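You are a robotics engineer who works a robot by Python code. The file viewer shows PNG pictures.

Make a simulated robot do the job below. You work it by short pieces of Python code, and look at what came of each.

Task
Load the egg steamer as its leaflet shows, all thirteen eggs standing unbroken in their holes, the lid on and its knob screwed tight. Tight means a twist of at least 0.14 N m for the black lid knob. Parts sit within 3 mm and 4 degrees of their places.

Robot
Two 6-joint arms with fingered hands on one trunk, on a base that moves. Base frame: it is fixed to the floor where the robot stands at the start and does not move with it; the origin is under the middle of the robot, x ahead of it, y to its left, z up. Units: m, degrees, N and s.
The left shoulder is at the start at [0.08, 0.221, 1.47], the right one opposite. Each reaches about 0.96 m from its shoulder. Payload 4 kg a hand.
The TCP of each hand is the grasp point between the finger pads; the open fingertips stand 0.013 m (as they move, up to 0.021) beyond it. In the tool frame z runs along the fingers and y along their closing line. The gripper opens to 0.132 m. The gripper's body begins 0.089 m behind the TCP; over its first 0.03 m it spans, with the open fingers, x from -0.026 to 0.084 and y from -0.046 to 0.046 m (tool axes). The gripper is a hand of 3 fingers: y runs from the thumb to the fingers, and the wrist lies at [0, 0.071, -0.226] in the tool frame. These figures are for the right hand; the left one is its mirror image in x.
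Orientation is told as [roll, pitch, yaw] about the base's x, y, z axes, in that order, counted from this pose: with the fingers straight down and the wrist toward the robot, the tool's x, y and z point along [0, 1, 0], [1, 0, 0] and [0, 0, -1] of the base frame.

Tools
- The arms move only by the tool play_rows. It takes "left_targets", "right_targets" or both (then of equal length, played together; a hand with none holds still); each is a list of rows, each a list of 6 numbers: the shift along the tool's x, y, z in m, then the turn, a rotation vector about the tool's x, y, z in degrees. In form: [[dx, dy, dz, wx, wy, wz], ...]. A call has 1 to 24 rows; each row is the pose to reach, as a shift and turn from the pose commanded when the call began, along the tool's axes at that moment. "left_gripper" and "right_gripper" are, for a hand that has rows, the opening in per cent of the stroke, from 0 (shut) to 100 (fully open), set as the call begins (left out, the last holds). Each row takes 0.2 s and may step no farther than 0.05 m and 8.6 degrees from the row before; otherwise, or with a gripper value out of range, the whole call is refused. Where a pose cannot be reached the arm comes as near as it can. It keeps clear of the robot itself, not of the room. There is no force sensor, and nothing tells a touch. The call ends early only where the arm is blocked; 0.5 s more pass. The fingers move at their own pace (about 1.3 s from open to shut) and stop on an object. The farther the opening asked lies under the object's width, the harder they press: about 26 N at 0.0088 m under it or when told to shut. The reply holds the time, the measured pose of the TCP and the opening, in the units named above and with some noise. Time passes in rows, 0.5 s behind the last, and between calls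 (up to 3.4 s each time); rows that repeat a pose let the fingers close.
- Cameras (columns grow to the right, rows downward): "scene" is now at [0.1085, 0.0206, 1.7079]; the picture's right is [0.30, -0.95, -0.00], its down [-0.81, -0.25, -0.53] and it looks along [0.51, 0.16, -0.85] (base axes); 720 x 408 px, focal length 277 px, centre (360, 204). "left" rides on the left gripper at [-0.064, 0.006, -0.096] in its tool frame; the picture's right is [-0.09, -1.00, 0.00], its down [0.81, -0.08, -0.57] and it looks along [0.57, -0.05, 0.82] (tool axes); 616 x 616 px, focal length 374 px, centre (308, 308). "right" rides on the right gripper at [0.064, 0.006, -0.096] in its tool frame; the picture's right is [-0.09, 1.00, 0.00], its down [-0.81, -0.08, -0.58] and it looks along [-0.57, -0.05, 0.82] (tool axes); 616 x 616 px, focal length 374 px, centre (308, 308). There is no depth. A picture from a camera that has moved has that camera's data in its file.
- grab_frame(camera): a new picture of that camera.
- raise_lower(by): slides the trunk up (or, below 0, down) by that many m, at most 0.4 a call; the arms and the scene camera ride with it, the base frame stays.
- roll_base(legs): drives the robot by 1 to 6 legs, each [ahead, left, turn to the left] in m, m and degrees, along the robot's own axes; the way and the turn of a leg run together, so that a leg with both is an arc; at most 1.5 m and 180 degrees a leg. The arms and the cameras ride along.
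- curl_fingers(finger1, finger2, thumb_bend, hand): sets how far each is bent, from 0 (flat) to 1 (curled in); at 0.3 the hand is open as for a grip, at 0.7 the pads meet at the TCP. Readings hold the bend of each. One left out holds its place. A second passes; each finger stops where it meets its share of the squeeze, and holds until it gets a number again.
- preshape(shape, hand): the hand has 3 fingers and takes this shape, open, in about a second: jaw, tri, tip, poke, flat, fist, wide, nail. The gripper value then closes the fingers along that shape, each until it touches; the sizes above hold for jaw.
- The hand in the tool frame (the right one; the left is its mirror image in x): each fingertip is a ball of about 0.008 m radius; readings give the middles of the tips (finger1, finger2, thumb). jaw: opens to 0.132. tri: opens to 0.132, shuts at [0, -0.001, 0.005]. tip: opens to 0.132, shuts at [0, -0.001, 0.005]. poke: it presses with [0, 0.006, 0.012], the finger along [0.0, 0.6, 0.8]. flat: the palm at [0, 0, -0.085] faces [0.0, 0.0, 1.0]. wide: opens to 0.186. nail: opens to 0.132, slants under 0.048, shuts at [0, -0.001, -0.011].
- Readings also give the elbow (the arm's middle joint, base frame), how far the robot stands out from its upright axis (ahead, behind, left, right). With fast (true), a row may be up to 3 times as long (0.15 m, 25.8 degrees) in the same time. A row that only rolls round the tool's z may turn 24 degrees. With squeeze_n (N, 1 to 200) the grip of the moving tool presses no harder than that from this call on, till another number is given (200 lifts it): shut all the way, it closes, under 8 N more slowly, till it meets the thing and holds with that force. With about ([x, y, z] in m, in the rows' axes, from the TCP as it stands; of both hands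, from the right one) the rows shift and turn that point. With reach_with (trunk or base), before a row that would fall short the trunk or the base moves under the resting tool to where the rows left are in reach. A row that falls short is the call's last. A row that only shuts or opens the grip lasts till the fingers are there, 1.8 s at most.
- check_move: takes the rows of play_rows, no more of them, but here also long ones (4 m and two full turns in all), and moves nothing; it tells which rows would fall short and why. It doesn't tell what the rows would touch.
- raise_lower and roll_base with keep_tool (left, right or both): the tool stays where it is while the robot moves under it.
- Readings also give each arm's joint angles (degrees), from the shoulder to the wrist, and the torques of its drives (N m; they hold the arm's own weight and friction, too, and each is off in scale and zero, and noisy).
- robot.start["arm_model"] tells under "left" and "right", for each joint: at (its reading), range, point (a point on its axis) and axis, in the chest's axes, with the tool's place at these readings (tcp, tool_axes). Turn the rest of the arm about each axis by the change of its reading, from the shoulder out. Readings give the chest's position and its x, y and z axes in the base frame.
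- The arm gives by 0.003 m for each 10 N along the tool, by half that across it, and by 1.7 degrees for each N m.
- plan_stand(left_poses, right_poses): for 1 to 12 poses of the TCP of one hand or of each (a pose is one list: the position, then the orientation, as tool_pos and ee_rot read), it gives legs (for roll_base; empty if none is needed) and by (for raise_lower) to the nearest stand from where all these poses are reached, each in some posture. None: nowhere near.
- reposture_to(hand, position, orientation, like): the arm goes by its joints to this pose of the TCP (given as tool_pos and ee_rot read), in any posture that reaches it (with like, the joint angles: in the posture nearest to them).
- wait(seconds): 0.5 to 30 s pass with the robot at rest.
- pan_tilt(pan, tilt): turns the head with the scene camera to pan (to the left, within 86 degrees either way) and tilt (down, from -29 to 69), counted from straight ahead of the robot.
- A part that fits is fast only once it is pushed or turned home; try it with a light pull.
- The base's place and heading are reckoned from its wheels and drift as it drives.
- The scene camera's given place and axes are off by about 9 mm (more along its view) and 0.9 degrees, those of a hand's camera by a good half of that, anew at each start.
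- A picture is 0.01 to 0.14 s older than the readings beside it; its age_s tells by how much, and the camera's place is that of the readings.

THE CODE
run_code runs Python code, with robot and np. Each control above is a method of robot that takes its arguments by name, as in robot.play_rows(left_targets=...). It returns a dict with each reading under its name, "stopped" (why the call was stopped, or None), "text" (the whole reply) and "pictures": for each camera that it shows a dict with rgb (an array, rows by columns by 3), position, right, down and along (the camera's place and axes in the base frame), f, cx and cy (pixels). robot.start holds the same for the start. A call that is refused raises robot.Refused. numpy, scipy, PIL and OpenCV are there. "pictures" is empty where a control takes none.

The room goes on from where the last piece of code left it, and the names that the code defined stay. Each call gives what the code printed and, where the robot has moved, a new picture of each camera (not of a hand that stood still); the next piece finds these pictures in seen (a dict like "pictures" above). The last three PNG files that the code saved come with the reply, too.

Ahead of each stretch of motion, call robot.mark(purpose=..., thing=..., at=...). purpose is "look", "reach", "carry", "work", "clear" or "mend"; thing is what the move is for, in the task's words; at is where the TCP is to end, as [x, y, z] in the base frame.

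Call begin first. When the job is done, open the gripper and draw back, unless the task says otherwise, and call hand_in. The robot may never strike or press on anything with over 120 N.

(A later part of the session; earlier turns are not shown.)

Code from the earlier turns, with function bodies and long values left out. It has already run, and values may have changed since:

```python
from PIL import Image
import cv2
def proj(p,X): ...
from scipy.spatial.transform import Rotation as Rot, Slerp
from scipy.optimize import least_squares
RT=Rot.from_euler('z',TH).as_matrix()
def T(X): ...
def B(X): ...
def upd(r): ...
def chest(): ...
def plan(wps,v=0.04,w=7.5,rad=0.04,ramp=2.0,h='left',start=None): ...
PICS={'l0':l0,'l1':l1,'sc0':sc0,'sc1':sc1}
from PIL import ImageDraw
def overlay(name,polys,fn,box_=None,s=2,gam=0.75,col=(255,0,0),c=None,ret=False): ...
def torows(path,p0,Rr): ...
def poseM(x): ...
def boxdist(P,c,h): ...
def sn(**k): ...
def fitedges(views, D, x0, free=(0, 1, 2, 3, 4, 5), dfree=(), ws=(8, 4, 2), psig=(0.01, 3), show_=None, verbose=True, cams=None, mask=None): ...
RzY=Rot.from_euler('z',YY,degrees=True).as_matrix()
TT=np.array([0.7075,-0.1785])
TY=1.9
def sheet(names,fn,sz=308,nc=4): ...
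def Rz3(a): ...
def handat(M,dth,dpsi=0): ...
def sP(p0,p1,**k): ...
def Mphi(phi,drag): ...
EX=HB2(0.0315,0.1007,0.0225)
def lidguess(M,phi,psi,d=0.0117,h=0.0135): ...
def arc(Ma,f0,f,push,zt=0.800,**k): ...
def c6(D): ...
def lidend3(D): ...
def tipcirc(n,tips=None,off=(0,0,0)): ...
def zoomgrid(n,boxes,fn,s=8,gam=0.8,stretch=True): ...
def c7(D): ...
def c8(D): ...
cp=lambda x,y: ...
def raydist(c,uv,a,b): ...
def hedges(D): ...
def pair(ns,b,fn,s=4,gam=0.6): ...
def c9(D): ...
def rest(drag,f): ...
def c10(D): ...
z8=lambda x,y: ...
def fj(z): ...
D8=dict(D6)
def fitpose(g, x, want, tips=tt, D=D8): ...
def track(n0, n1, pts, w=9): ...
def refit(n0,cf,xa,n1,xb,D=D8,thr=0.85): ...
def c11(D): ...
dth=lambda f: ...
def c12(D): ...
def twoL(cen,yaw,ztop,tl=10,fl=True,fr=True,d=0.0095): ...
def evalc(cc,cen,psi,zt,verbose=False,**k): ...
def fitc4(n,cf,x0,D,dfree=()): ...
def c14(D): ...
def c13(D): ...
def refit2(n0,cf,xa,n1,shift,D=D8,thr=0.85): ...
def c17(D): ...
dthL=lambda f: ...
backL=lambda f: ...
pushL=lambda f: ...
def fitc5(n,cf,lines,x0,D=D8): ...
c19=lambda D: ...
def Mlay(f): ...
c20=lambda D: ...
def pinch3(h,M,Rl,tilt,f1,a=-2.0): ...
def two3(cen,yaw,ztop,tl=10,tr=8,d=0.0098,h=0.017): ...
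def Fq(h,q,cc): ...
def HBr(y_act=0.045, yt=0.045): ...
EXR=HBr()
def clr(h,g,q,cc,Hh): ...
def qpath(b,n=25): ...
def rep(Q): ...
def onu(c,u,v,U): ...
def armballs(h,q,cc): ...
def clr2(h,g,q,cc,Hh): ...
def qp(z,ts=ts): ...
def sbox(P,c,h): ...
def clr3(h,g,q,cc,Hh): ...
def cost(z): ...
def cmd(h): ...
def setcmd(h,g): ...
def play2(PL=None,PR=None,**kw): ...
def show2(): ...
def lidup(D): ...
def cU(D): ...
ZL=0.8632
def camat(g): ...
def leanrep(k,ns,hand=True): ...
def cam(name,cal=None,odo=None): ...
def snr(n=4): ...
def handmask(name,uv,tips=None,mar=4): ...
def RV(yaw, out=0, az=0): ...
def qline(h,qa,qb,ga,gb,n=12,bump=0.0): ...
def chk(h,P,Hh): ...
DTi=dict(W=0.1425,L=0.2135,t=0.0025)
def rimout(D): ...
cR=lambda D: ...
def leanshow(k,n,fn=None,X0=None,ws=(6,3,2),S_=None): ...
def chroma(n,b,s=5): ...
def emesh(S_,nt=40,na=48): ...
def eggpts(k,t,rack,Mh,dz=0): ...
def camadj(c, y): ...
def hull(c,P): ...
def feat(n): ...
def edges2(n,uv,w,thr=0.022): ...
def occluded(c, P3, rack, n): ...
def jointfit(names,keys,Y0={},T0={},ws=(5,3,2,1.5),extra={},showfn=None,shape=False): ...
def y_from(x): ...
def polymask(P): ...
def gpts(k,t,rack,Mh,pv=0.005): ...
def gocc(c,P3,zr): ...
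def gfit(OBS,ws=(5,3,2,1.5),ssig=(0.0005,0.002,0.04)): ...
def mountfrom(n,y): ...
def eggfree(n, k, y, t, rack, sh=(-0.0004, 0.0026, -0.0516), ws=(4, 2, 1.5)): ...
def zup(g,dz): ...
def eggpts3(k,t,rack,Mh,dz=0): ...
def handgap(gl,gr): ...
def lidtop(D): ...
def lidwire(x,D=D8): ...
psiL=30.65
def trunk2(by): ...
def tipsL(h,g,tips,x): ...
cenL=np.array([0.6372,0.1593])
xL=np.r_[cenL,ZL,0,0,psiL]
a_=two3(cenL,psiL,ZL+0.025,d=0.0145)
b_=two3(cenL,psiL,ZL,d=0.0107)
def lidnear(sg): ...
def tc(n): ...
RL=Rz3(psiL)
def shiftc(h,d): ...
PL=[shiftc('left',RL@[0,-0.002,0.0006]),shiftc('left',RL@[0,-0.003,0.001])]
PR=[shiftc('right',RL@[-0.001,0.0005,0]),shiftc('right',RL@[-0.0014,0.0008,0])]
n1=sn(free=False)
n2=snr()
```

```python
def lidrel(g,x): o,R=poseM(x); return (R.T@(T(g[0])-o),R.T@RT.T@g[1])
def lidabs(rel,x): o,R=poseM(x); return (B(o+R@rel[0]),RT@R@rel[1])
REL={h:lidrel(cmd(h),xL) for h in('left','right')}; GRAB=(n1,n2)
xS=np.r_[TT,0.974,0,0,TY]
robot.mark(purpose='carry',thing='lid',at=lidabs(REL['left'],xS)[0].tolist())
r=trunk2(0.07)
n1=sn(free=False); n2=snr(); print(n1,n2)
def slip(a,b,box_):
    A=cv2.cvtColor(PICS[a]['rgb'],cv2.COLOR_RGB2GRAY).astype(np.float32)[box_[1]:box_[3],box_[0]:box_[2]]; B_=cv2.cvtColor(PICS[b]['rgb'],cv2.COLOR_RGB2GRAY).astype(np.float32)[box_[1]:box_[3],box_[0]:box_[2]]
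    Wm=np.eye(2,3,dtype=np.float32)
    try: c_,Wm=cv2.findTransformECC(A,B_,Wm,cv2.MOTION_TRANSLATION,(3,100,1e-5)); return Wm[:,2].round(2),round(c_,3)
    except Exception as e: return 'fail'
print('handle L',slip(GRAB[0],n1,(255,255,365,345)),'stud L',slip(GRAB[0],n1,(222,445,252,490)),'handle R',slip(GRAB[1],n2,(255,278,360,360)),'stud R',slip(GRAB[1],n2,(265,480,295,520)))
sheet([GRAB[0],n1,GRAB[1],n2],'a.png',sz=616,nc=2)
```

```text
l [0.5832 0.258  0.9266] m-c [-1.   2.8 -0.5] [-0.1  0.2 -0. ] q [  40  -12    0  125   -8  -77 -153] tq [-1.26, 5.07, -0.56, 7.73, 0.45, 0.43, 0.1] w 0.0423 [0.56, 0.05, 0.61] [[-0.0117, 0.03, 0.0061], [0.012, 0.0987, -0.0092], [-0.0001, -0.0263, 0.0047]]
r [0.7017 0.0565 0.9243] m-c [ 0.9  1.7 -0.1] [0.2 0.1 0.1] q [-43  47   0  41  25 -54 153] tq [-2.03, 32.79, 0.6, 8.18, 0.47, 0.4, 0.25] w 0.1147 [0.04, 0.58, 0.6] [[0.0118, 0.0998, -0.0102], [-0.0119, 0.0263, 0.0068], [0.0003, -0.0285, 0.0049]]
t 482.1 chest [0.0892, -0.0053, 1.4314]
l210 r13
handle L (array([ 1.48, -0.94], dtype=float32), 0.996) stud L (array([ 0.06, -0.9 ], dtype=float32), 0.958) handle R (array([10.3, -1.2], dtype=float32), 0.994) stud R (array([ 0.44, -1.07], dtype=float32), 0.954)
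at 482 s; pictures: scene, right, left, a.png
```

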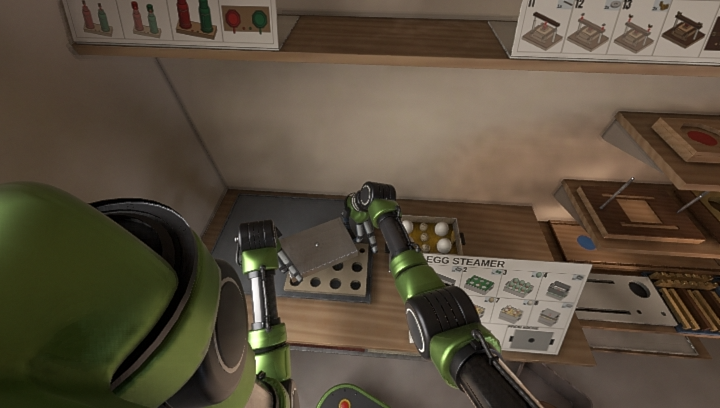

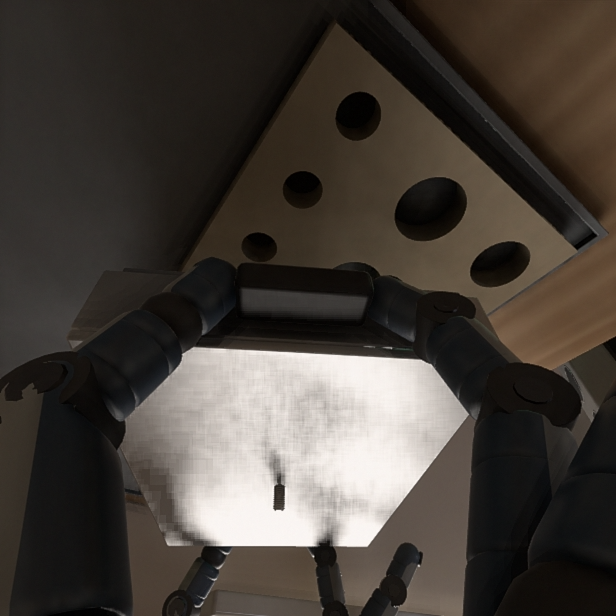

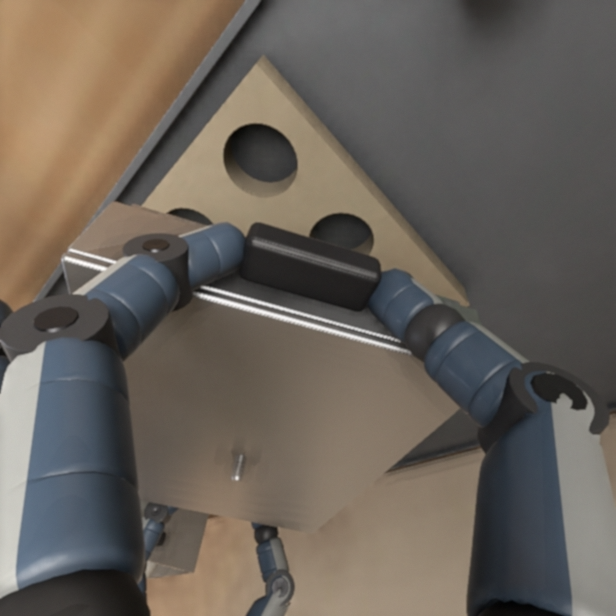

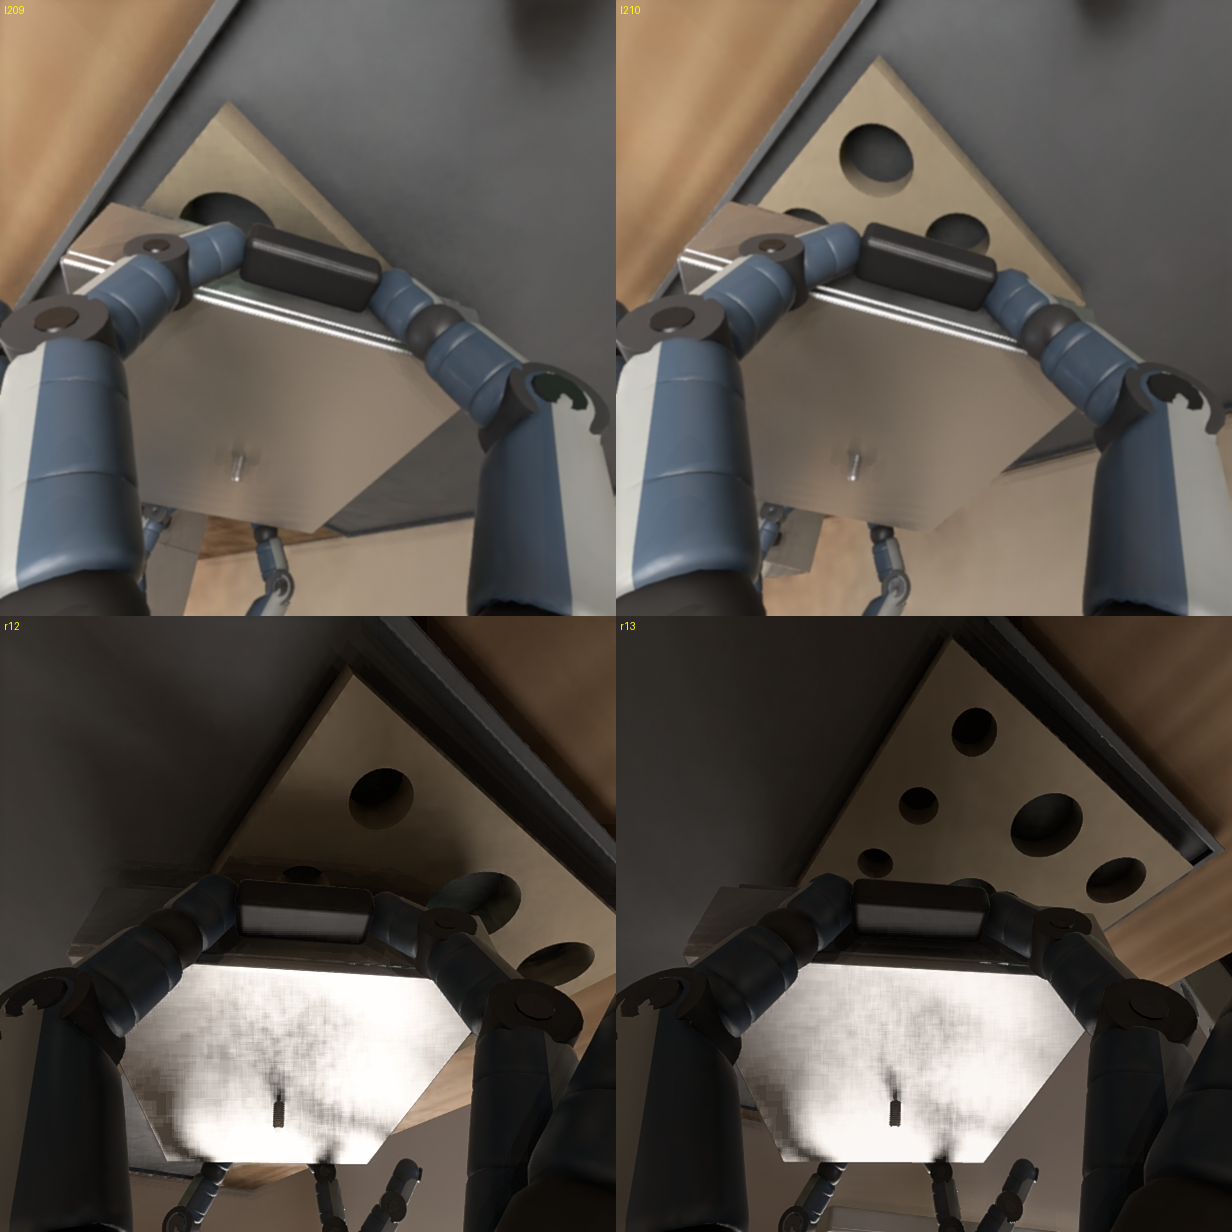

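```python
def x2g(x): o,R=poseM(x); return (B(o),RT@R)
def g2x(g): return np.r_[T(g[0]),Rot.from_matrix(RT.T@g[1]).as_euler('xyz',degrees=True)]
def lidpath(x0,xs,v=0.015,w=3,rad=0.05,ramp=3.0):
    G=plan([x2g(x) for x in xs],v,w,rad,ramp,start=x2g(x0)); X=[g2x(g) for g in G]
    return X,[lidabs(REL['left'],x) for x in X],[lidabs(REL['right'],x) for x in X]
def lidclr(x):
    o,R=poseM(x); w,l=D8['W']/2,D8['L']/2; s=np.linspace(-1,1,25); P=np.r_[[[a*w,b*l,-0.040] for a in s for b in(-1,1)],[[a*w,b*l,-0.040] for b in s for a in(-1,1)]]@R.T+o
    Pl=(P-np.r_[TT,0])@RzY; return min(boxdist(Pl,np.array([0,0,0.8705]),np.array([0.072,0.125,0.0705])).min(),boxdist(Pl,np.array([0,0,0.94]),np.array([0.055,0.081,0.018])).min())
xC=np.r_[cenL,ZL+0.07,0,0,psiL]
x1=np.array([0.646,0.125,1.012,0,0,26]); x2=np.array([0.664,0.07,1.016,0,0,20])
X1,PL1,PR1=lidpath(xC,[x1,x2]); cc=chest(); print(len(X1),np.round([lidclr(x) for x in X1],3))
qL=chk('left',PL1,EX); qR=chk('right',PR1,EXR)
x3=np.array([0.7045,-0.15,1.016,0,0,3.5]); x4=np.r_[TT,1.001,0,0,TY]
X2,PL2,PR2=lidpath(x2,[x3,x4],v=0.014,rad=0.025); print(len(X2),np.round([lidclr(x) for x in X2],3))
chk('left',PL1+PL2,EX); chk('right',PR1+PR2,EXR)
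print(robot.check_move(left_targets=torows(PL1,*cmd('left')),right_targets=torows(PR1,*cmd('right')))['text'][:600])
print(robot.check_move(left_targets=torows((PL1+PL2)[1::2],*cmd('left')),right_targets=torows((PR1+PR2)[1::2],*cmd('right')))['text'][:600])
```

```text
13 [0.086 0.083 0.079 0.074 0.068 0.063 0.059 0.053 0.046 0.039 0.036 0.035 0.035]
left rows 13 err 0.0 clear (leaflet, steamer, top shelf, side shelves) [0.247 0.194 0.176 0.774] at [12 12 12 12] qmin [  24.  -11.    0.  126.  -10.  -93. -153.] qmax [  38.   -1.    0.  132.   -8.  -78. -151.]
right rows 13 err 0.0 clear (leaflet, steamer, top shelf, side shelves) [0.06  0.013 0.14  0.49 ] at [12  3 12 12] qmin [-43.  40.   0.  42.  19. -72. 153.] qmax [-35.  46.   0.  68.  24. -55. 164.]
22 [0.035 0.035 0.035 0.025 0.019 0.018 0.018 0.018 0.018 0.018 0.018 0.018 0.018 0.018 0.018 0.018 0.018 0.016 0.014 0.017 0.016 0.016]
left rows 35 err 0.0 clear (leaflet, steamer, top shelf, side shelves) [0.051 0.022 0.143 0.553] at [34 34 30 34] qmin [  -5.  -11.    0.  105.  -17.  -94. -153.] qmax [  38.   16.    0.  132.   -8.  -78. -140.]
right rows 35 err 0.0 clear (leaflet, steamer, top shelf, side shelves) [0.042 0.013 0.14  0.258] at [34  3 12 34] qmin [-43.  36.   0.  42.  19. -76. 153.] qmax [-12.  46.   0.  75.  24. -55. 164.]
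every row is in reach
left fingertips at the last pose, as now bent (base frame): [[0.571, 0.24, 1.004], [0.532, 0.182, 1.029], [0.622, 0.266, 1.003]]
right fingertips at the last pose, as now bent (base frame): [[0.639, -0.031, 1.016], [0.679, 0.036, 1.002], [0.729, 0.061, 1.002]]
every row is in reach
left fingertips at the last pose, as now bent (base frame): [[0.675, 0.021, 0.99], [0.62, -0.023, 1.015], [0.732, 0.029, 0.989]]
right fingertips at the last pose, as now bent (base frame): [[0.656, -0.258, 1.002], [0.714, -0.207, 0.988], [0.77, -0.198, 0.988]]
at 482 s; pictures: scene
```

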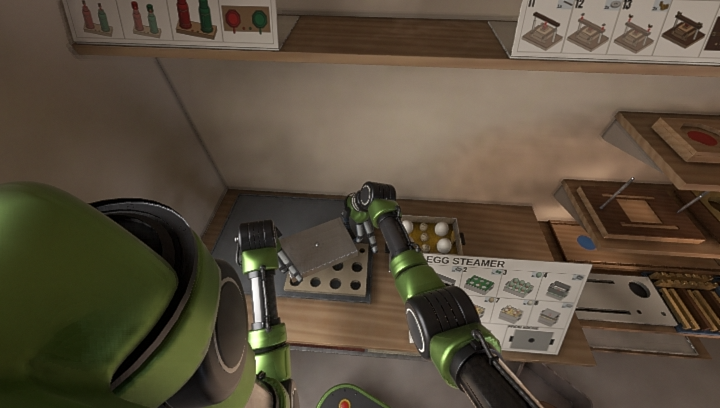

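```python
r=play2(PL1,PR1); xC=X1[-1]
n1=sn(free=False); n2=snr(); print(n1,n2)
print('stud L',slip(GRAB[0],n1,(222,445,252,490)),'stud R',slip(GRAB[1],n2,(265,480,295,520)))
W_=Image.new('RGB',(1500,1000))
for j,(a,b) in enumerate(((GRAB[0],n1),(GRAB[1],n2))):
    for i,n in enumerate((a,b)): W_.paste(overlay(n,[],None,box_=(185,205,435,372),s=3,gam=0.5,ret=True),(750*i,500*j))
W_.save('a.png')
```

```text
l [0.6269 0.1752 1.0086] m-c [-2.7  1.2 -1.3] [-0.  -0.2  0.1] q [  26   -2    0  130  -10  -92 -152] tq [-1.35, 7.27, -0.33, 6.64, -0.04, 0.36, 0.05] w 0.0423 [0.56, 0.05, 0.61] [[-0.0117, 0.03, 0.0061], [0.012, 0.0987, -0.0092], [-0.0001, -0.0263, 0.0047]]
r [ 0.7083 -0.0441  1.0067] m-c [ 1.1  0.3 -0.5] [ 0.1 -0.1 -0.2] q [-36  39   0  69  19 -72 164] tq [-1.45, 31.41, 0.56, 8.04, 0.13, 0.69, 0.14] w 0.1146 [0.04, 0.58, 0.6] [[0.0118, 0.0998, -0.0102], [-0.0119, 0.0263, 0.0068], [-0.0003, -0.0289, 0.0051]]
t 485.7 chest [0.0899, -0.0048, 1.4311]
l211 r14
stud L (array([-1.05, -1.04], dtype=float32), 0.949) stud R (array([ 1.31, -0.8 ], dtype=float32), 0.959)
at 486 s; pictures: scene, right, left, a.png
```

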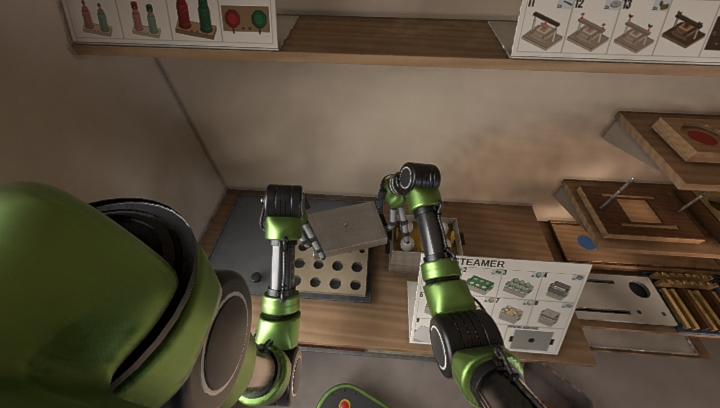

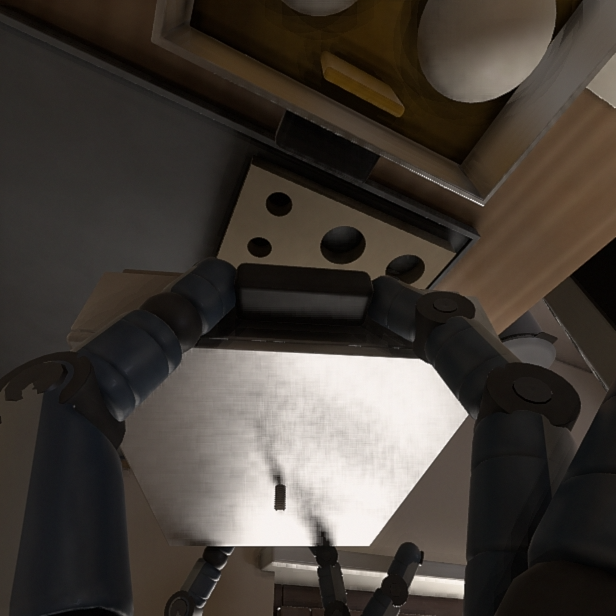

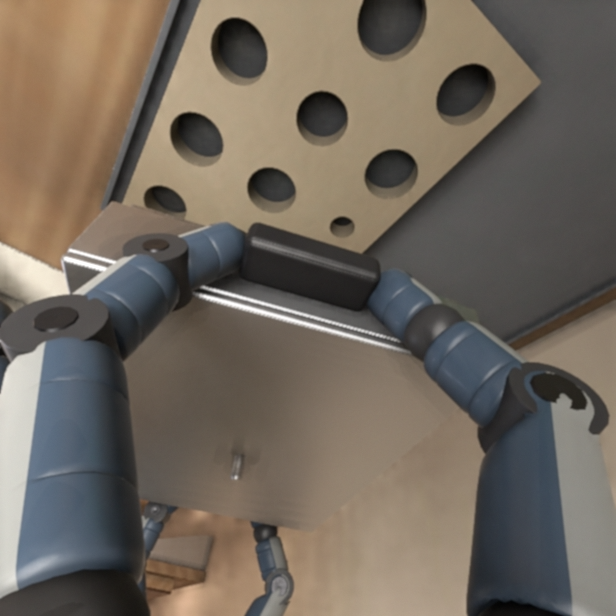

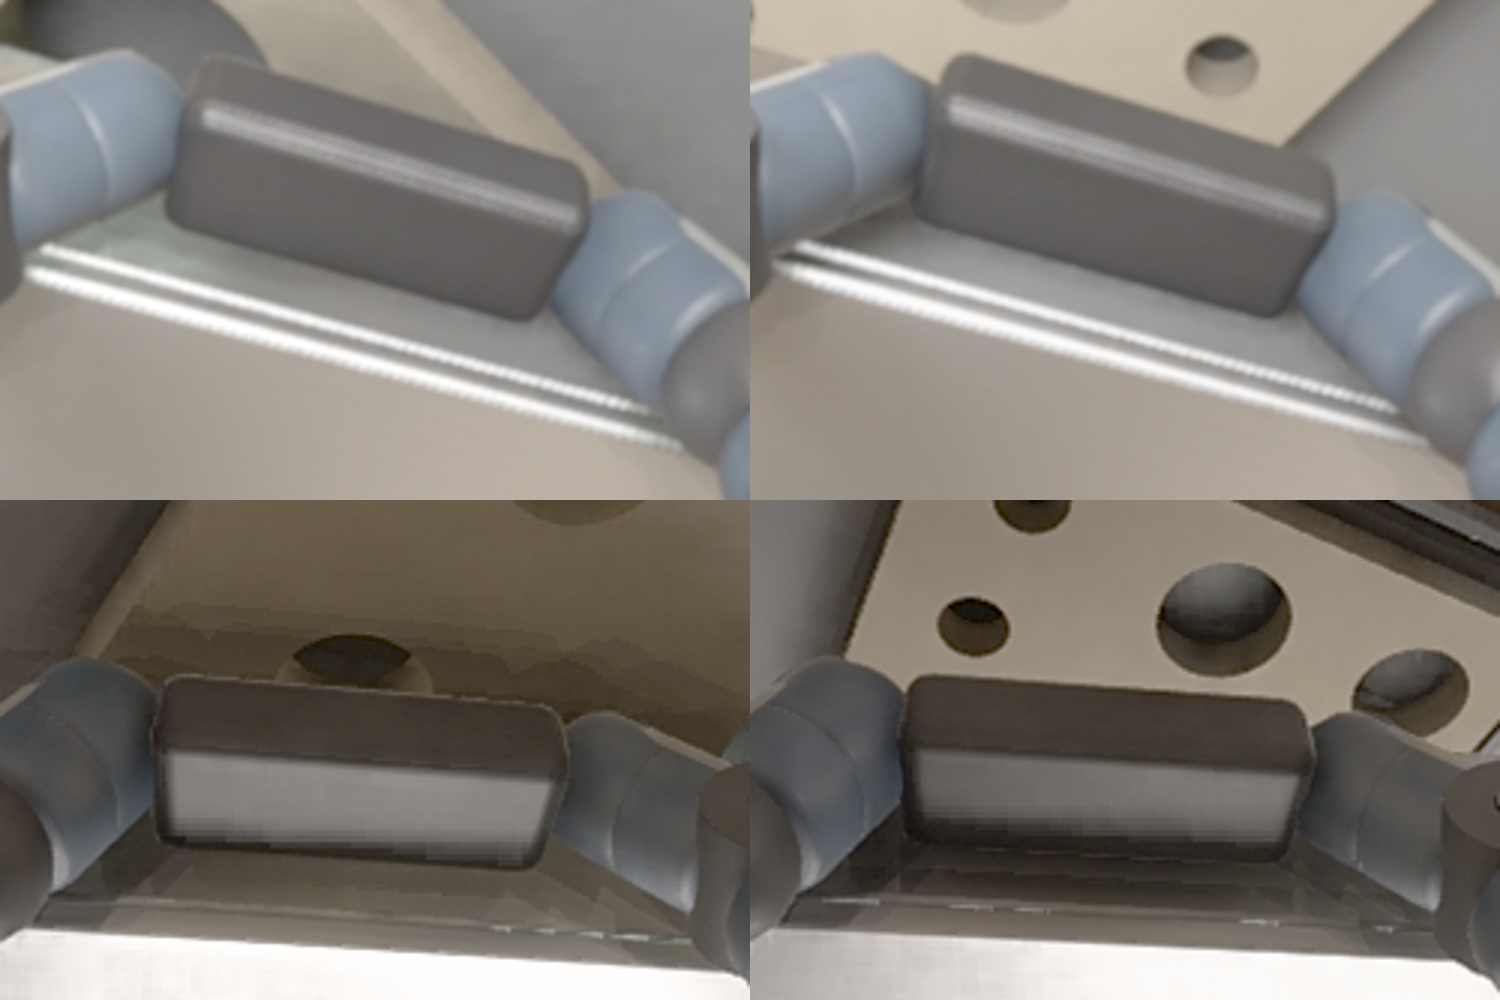

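```python
r=play2(PL2,PR2); xC=X2[-1]
n1=sn(free=False); n2=snr(); print(n1,n2)
print('stud L',slip(GRAB[0],n1,(222,445,252,490)),'stud R',slip(GRAB[1],n2,(265,480,295,520)))
xT=np.r_[TT,0.941,0,0,TY]
def tierwire(x):
    o,R=poseM(x); w,l=DTi['W']/2,DTi['L']/2; V=np.array([[a*w,b*l,z] for z in(0,-0.085) for a,b in((-1,-1),(1,-1),(1,1),(-1,1))])@R.T+o
    return [V[[0,1,2,3,0]],V[[4,5,6,7,4]]]+[V[[i,i+4]] for i in range(4)]
overlay(n2,lidwire(xC)+tierwire(xT),'b.png',box_=(30,100,560,570),s=2.6,gam=0.45)
overlay(n1,lidwire(xC)+tierwire(xT),'c.png',box_=(30,80,560,550),s=2.6,gam=0.7)
```

```text
l [ 0.7057 -0.0673  0.9939] m-c [-1.5  1.7 -1. ] [-0.   0.1  0. ] q [  -5   15    0  106  -17  -88 -140] tq [-2.29, 14.67, -0.34, 6.4, 0.46, 0.77, 0.27] w 0.0423 [0.56, 0.05, 0.61] [[-0.0117, 0.03, 0.0061], [0.012, 0.0987, -0.0092], [-0.0001, -0.0263, 0.0047]]
r [ 0.712  -0.3018  0.993 ] m-c [-1.  -1.1  0.8] [0. 0. 0.] q [-12  35   0  74  22 -74 160] tq [-2.48, 28.33, 0.6, 7.82, 0.84, 0.58, 0.25] w 0.1145 [0.04, 0.58, 0.6] [[0.0118, 0.0998, -0.0102], [-0.0119, 0.0263, 0.0068], [0.001, -0.0275, 0.0049]]
t 490.6 chest [0.0916, -0.0069, 1.4311]
l212 r15
stud L (array([-0.93, -2.84], dtype=float32), 0.675) stud R (array([-1.3 , -4.28], dtype=float32), 0.564)
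at 491 s; pictures: scene, right, left, b.png, c.png
```

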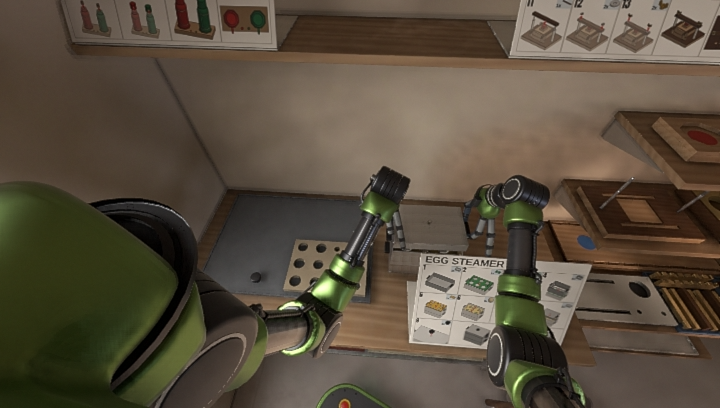

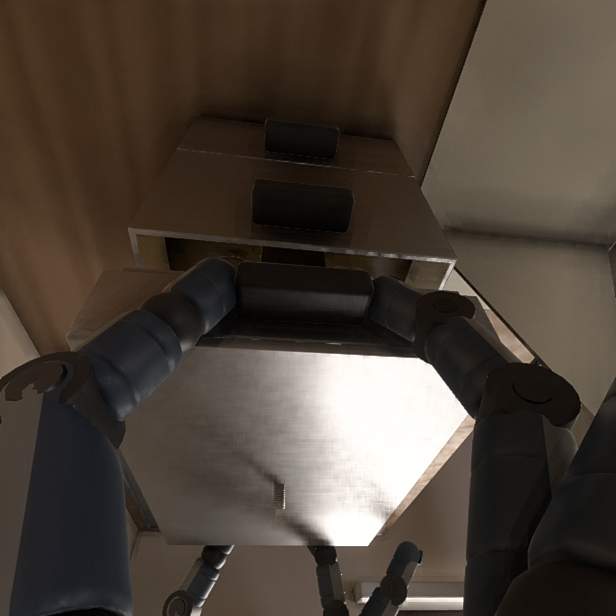

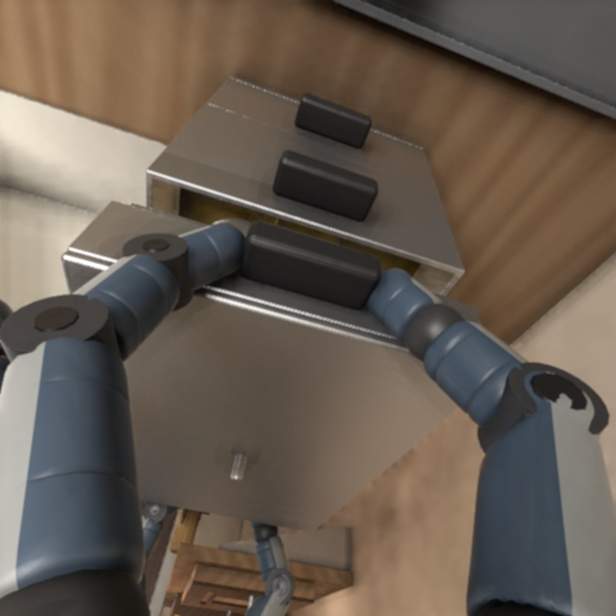

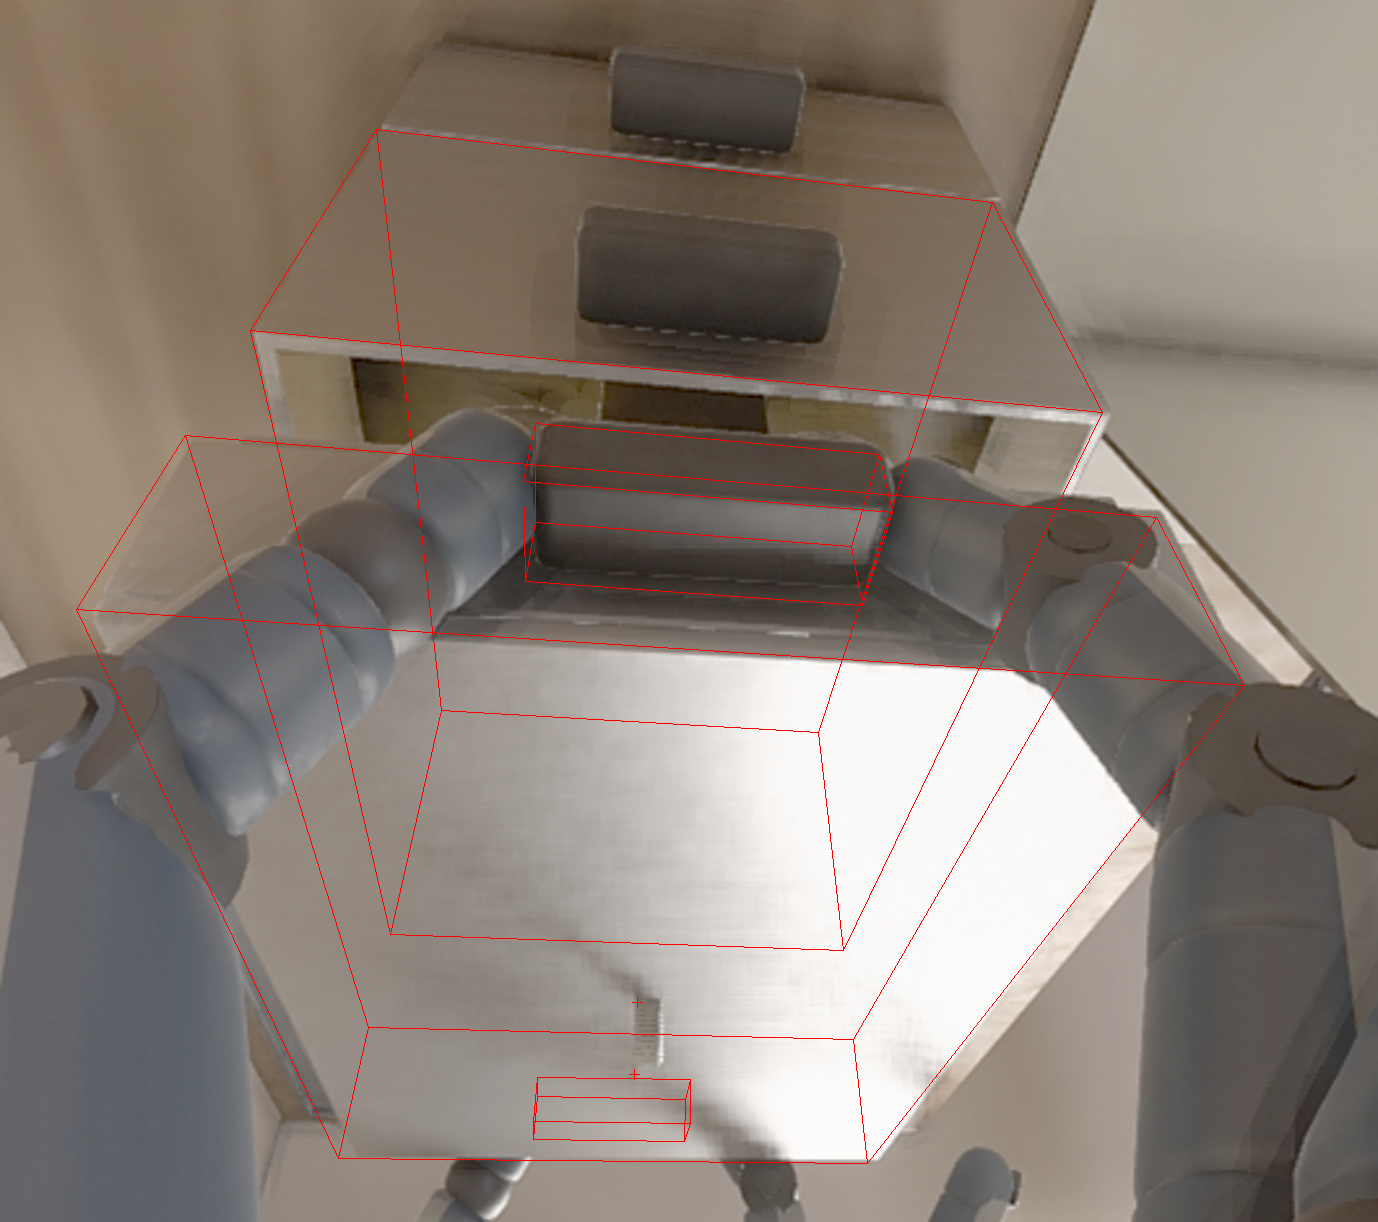

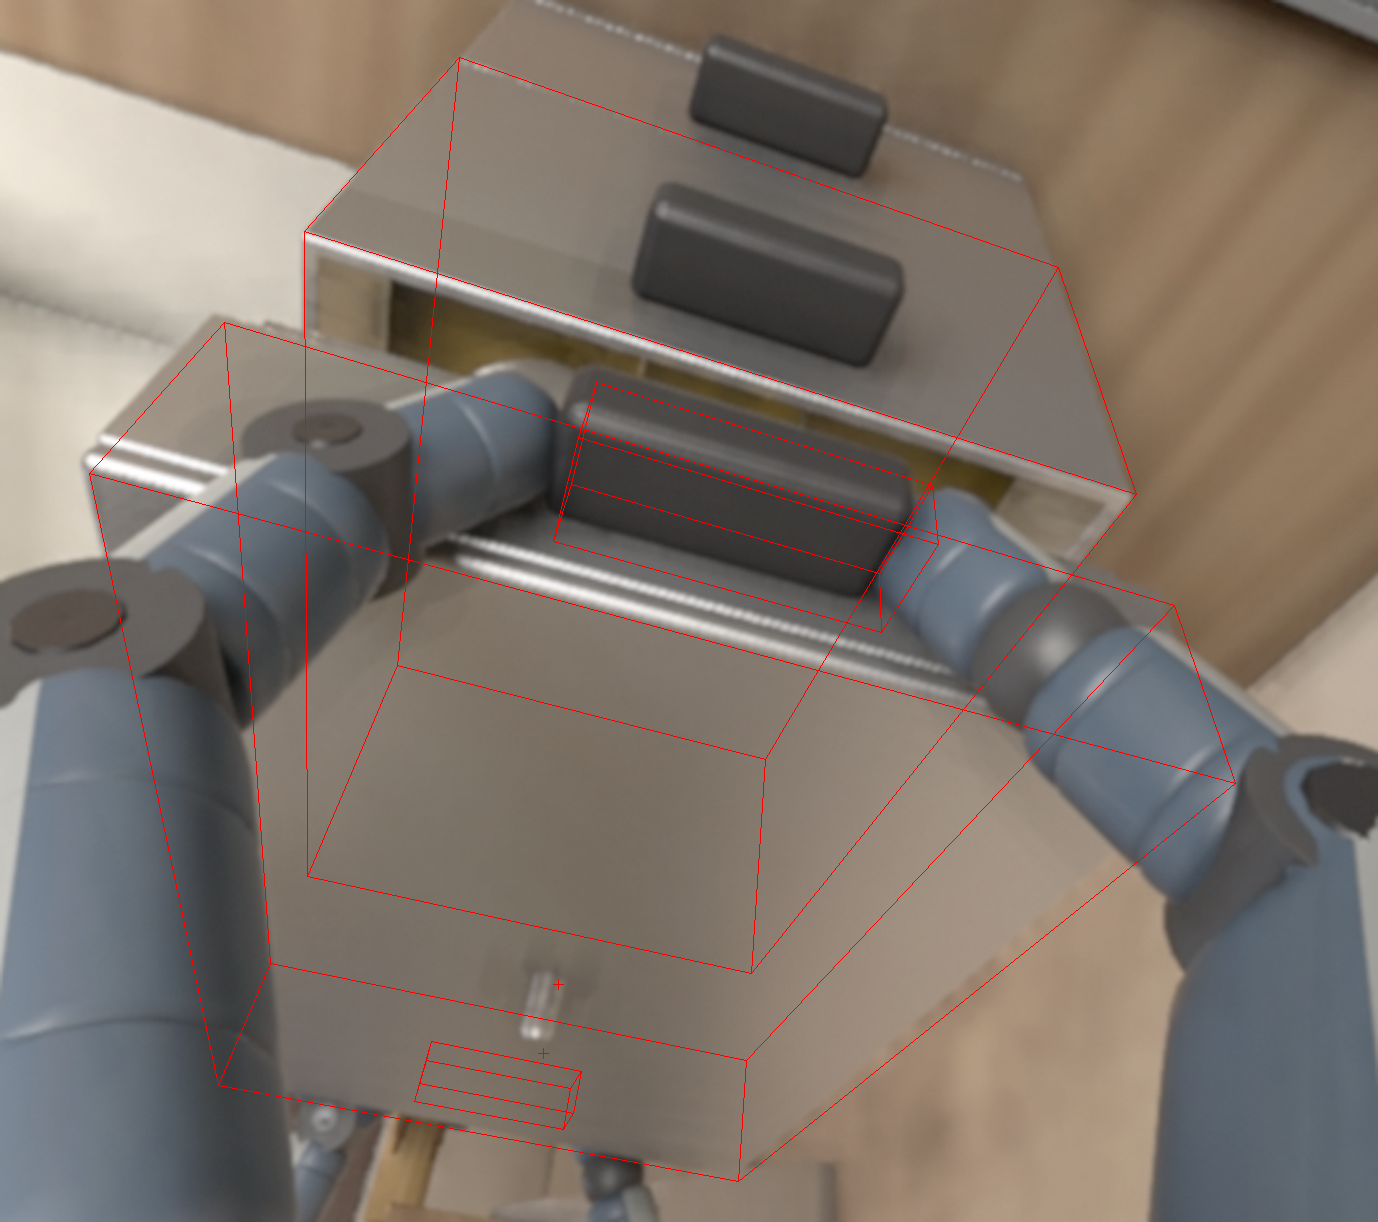

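```python
def tiernear(sg):
    def f(D):
        w,l,t=D['W']/2,D['L']/2,D['t']
        return [((-w,sg*l,0),(w,sg*l,0),(0,sg,0),-1),((-w+t,sg*(l-t),0),(w-t,sg*(l-t),0),(0,-sg,0),-1)]+[((s*w,sg*l,-0.002),(s*w,sg*l,-0.083),(s,0,0),0) for s in(-1,1)]+[((s*w,sg*l,0),(s*w,sg*(l-0.02),0),(s,0,0),-1) for s in(-1,1)]
    return f
def lidseg(sg):
    def f(D):
        w,l,H=D['W']/2,D['L']/2,D['H']
        return [((s*w,sg*l,-0.003),(s*w,sg*l,-H),(s,0,0),0,True) for s in(-1,)]+[((w,sg*l,-0.003),(w,sg*l,-H),(1,0,0),0)]+[((s*w,sg*l,-H),(s*0.055,sg*l,-H),(0,sg,0),0) for s in(-1,1)]+[((s*w,sg*l*0.6,0),(s*w,-sg*l,0),(s,0,0),0) for s in(-1,1)]+[((-w,-sg*l,0),(w,-sg*l,0),(0,-sg,0),0)]
    return f
def zoom4(n,pts,fn,half=30,s=8,gam=0.5,polys=[],c=None):
    W_=Image.new('RGB',(2*half*s*len(pts),2*half*s))
    for i,(u,v) in enumerate(pts):
        b=(u-half,v-half,u+half,v+half); im=overlay(n,polys,None,box_=b,s=s,gam=gam,ret=True,c=c); d=ImageDraw.Draw(im)
        for k in range((b[0]//10+1)*10,b[2],10): d.line([(k-b[0])*s,0,(k-b[0])*s,8],fill=(255,255,0)); d.text(((k-b[0])*s+2,8),str(k),fill=(255,255,0))
        for k in range((b[1]//10+1)*10,b[3],10): d.line([0,(k-b[1])*s,8,(k-b[1])*s],fill=(255,255,0)); d.text((10,(k-b[1])*s-5),str(k),fill=(255,255,0))
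        W_.paste(im,(2*half*s*i,0))
    if fn: W_.save(fn)
    return W_
xtl,_=fitedges([(n1,tiernear(1))],DTi,xT,free=(0,1,5),ws=(6,3,2))
xtr,_=fitedges([(n2,tiernear(-1))],DTi,xT,free=(0,1,5),ws=(6,3,2))
xll,_=fitedges([(n1,lidseg(1))],D8,xC,free=(0,1,5),ws=(8,4,2),show_='a.png')
xlr,_=fitedges([(n2,lidseg(-1))],D8,xC,free=(0,1,5),ws=(8,4,2),show_='b.png')
```

```text
pose [ 0.7064 -0.179   0.941 ] [0.   0.   1.39] {} sd [0.0001 0.0001 0.0993]
    [(24, -0.7), (14, 1.5), (24, 0.1), (24, 0.1), (1, 1.6), (20, 0.0)]
pose [ 0.7068 -0.1782  0.941 ] [0.   0.   1.97] {} sd [0.0002 0.0001 0.1047]
    [(24, -0.5), (24, -0.2), (16, -2.2), (23, 0.1), (23, -1.5), (24, -0.3)]
pose [ 0.7061 -0.1766  1.001 ] [0.   0.   1.45] {} sd [0.0001 0.0001 0.0968]
    [(24, 0.0), 0, (13, 0.2), (14, -0.2), 0, (12, 1.3), (17, 1.1)]
pose [ 0.7045 -0.179   1.001 ] [0.   0.   2.95] {} sd [0.0001 0.0001 0.072 ]
    [(7, -0.2), (24, -0.1), (11, 0.8), (8, 0.1), 0, (13, 0.2), (24, 1.1)]
at 491 s; pictures: a.png, b.png
```

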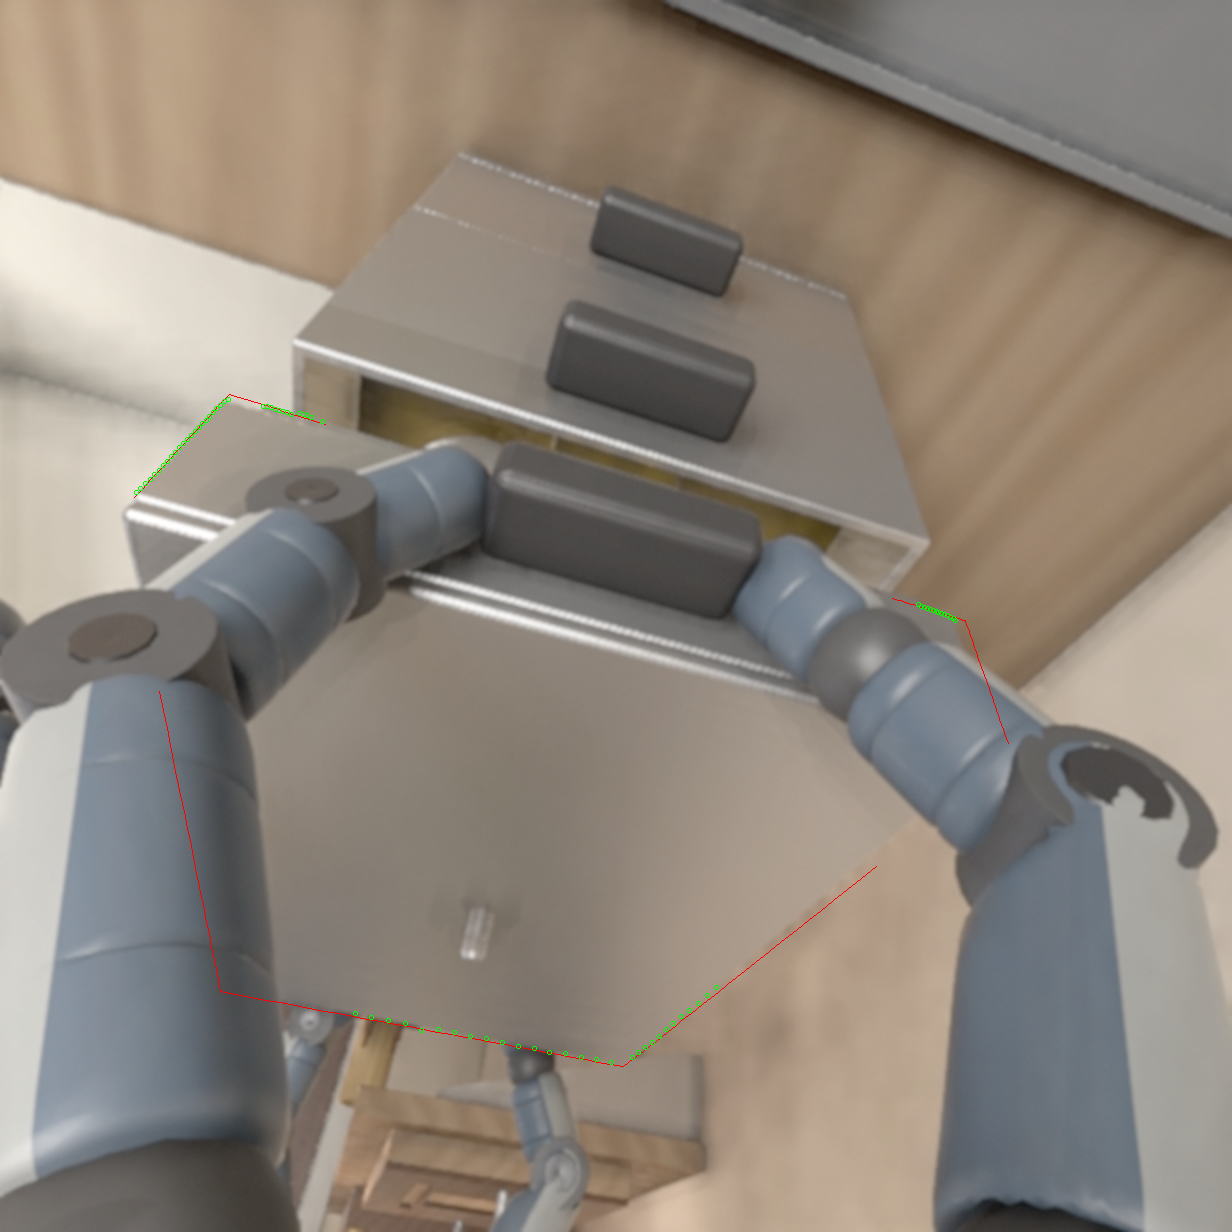

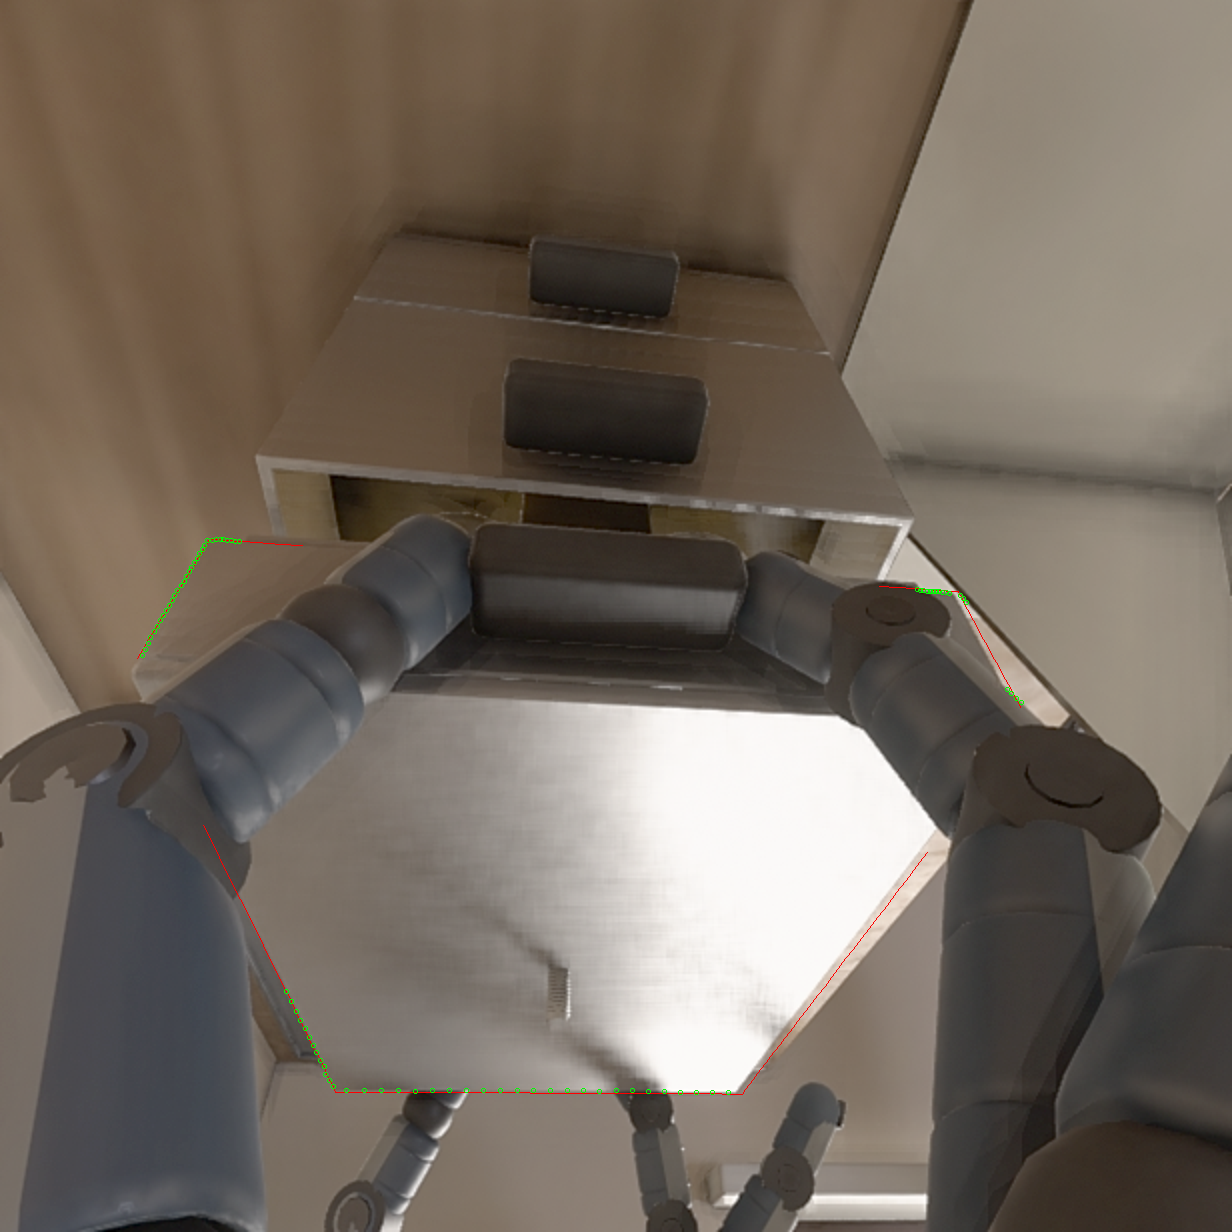

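```python
A_=zoom4(n1,[(147,173),(463,271),(113,203),(478,311)],None,half=18,s=11,gam=0.7); B_=zoom4(n2,[(129,229),(456,260),(104,271),(478,297)],None,half=18,s=11,gam=0.5)
W_=Image.new('RGB',(A_.width,2*A_.height)); W_.paste(A_,(0,0)); W_.paste(B_,(0,A_.height)); W_.save('a.png')
```

```text
at 491 s; pictures: a.png
```

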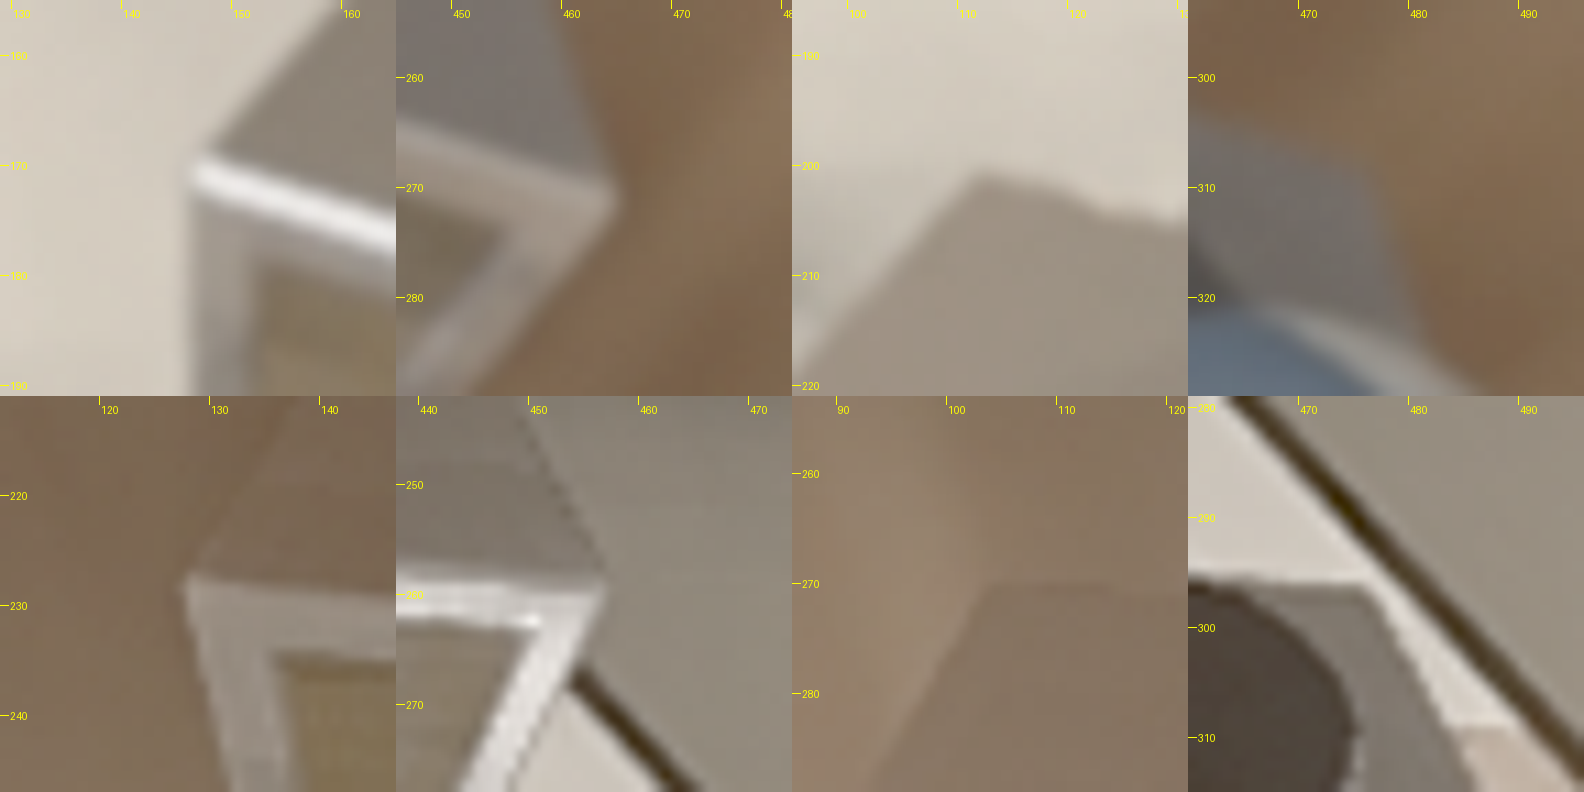

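```python
def endfit(n,uvm,uvp,z0,W=0.1425):
    # corners at -x and +x of the end wall that faces camera n; gives the middle (in the tier's axes) and the yaw
    sg=1 if n[0]=='l' else -1; c=cam(n); Rt=Rz3(TY); m0=np.r_[TT,z0]+Rt@[0,sg*0.10675,0]
    def f(z): m=m0+Rt@z[:3]; e=Rz3(TY+z[3])@[W/2,0,0]; return np.r_[proj(c,m-e)-uvm,proj(c,m+e)-uvp].ravel()
    s=least_squares(f,np.zeros(4),x_scale=[1e-3]*3+[1]); return np.r_[s.x[:3]*1000,s.x[3]]
def relend(n,t_,l_):
    a=endfit(n,*t_,0.941); b=endfit(n,*l_,0.941); print(n,'tier',a.round(2),'lid',b.round(2),'lid-tier',(b-a).round(2)); return b-a
eL=relend(n1,((146.0,170.3),(465.6,271.0)),((111.8,200.2),(476.2,308.8)))
eR=relend(n2,((457.5,259.3),(127.6,228.0)),((476.2,296.0),(103.5,269.8)))
```

```text
l212 tier [-0.4  -0.62  0.18  0.02] lid [-2.18 -0.12 25.84  0.11] lid-tier [-1.78  0.5  25.65  0.09]
r15 tier [-1.05 -0.55  1.23  0.03] lid [-0.27  0.26 26.78  1.03] lid-tier [ 0.78  0.81 25.55  1.  ]
at 491 s; pictures: none, as the robot has not moved
```

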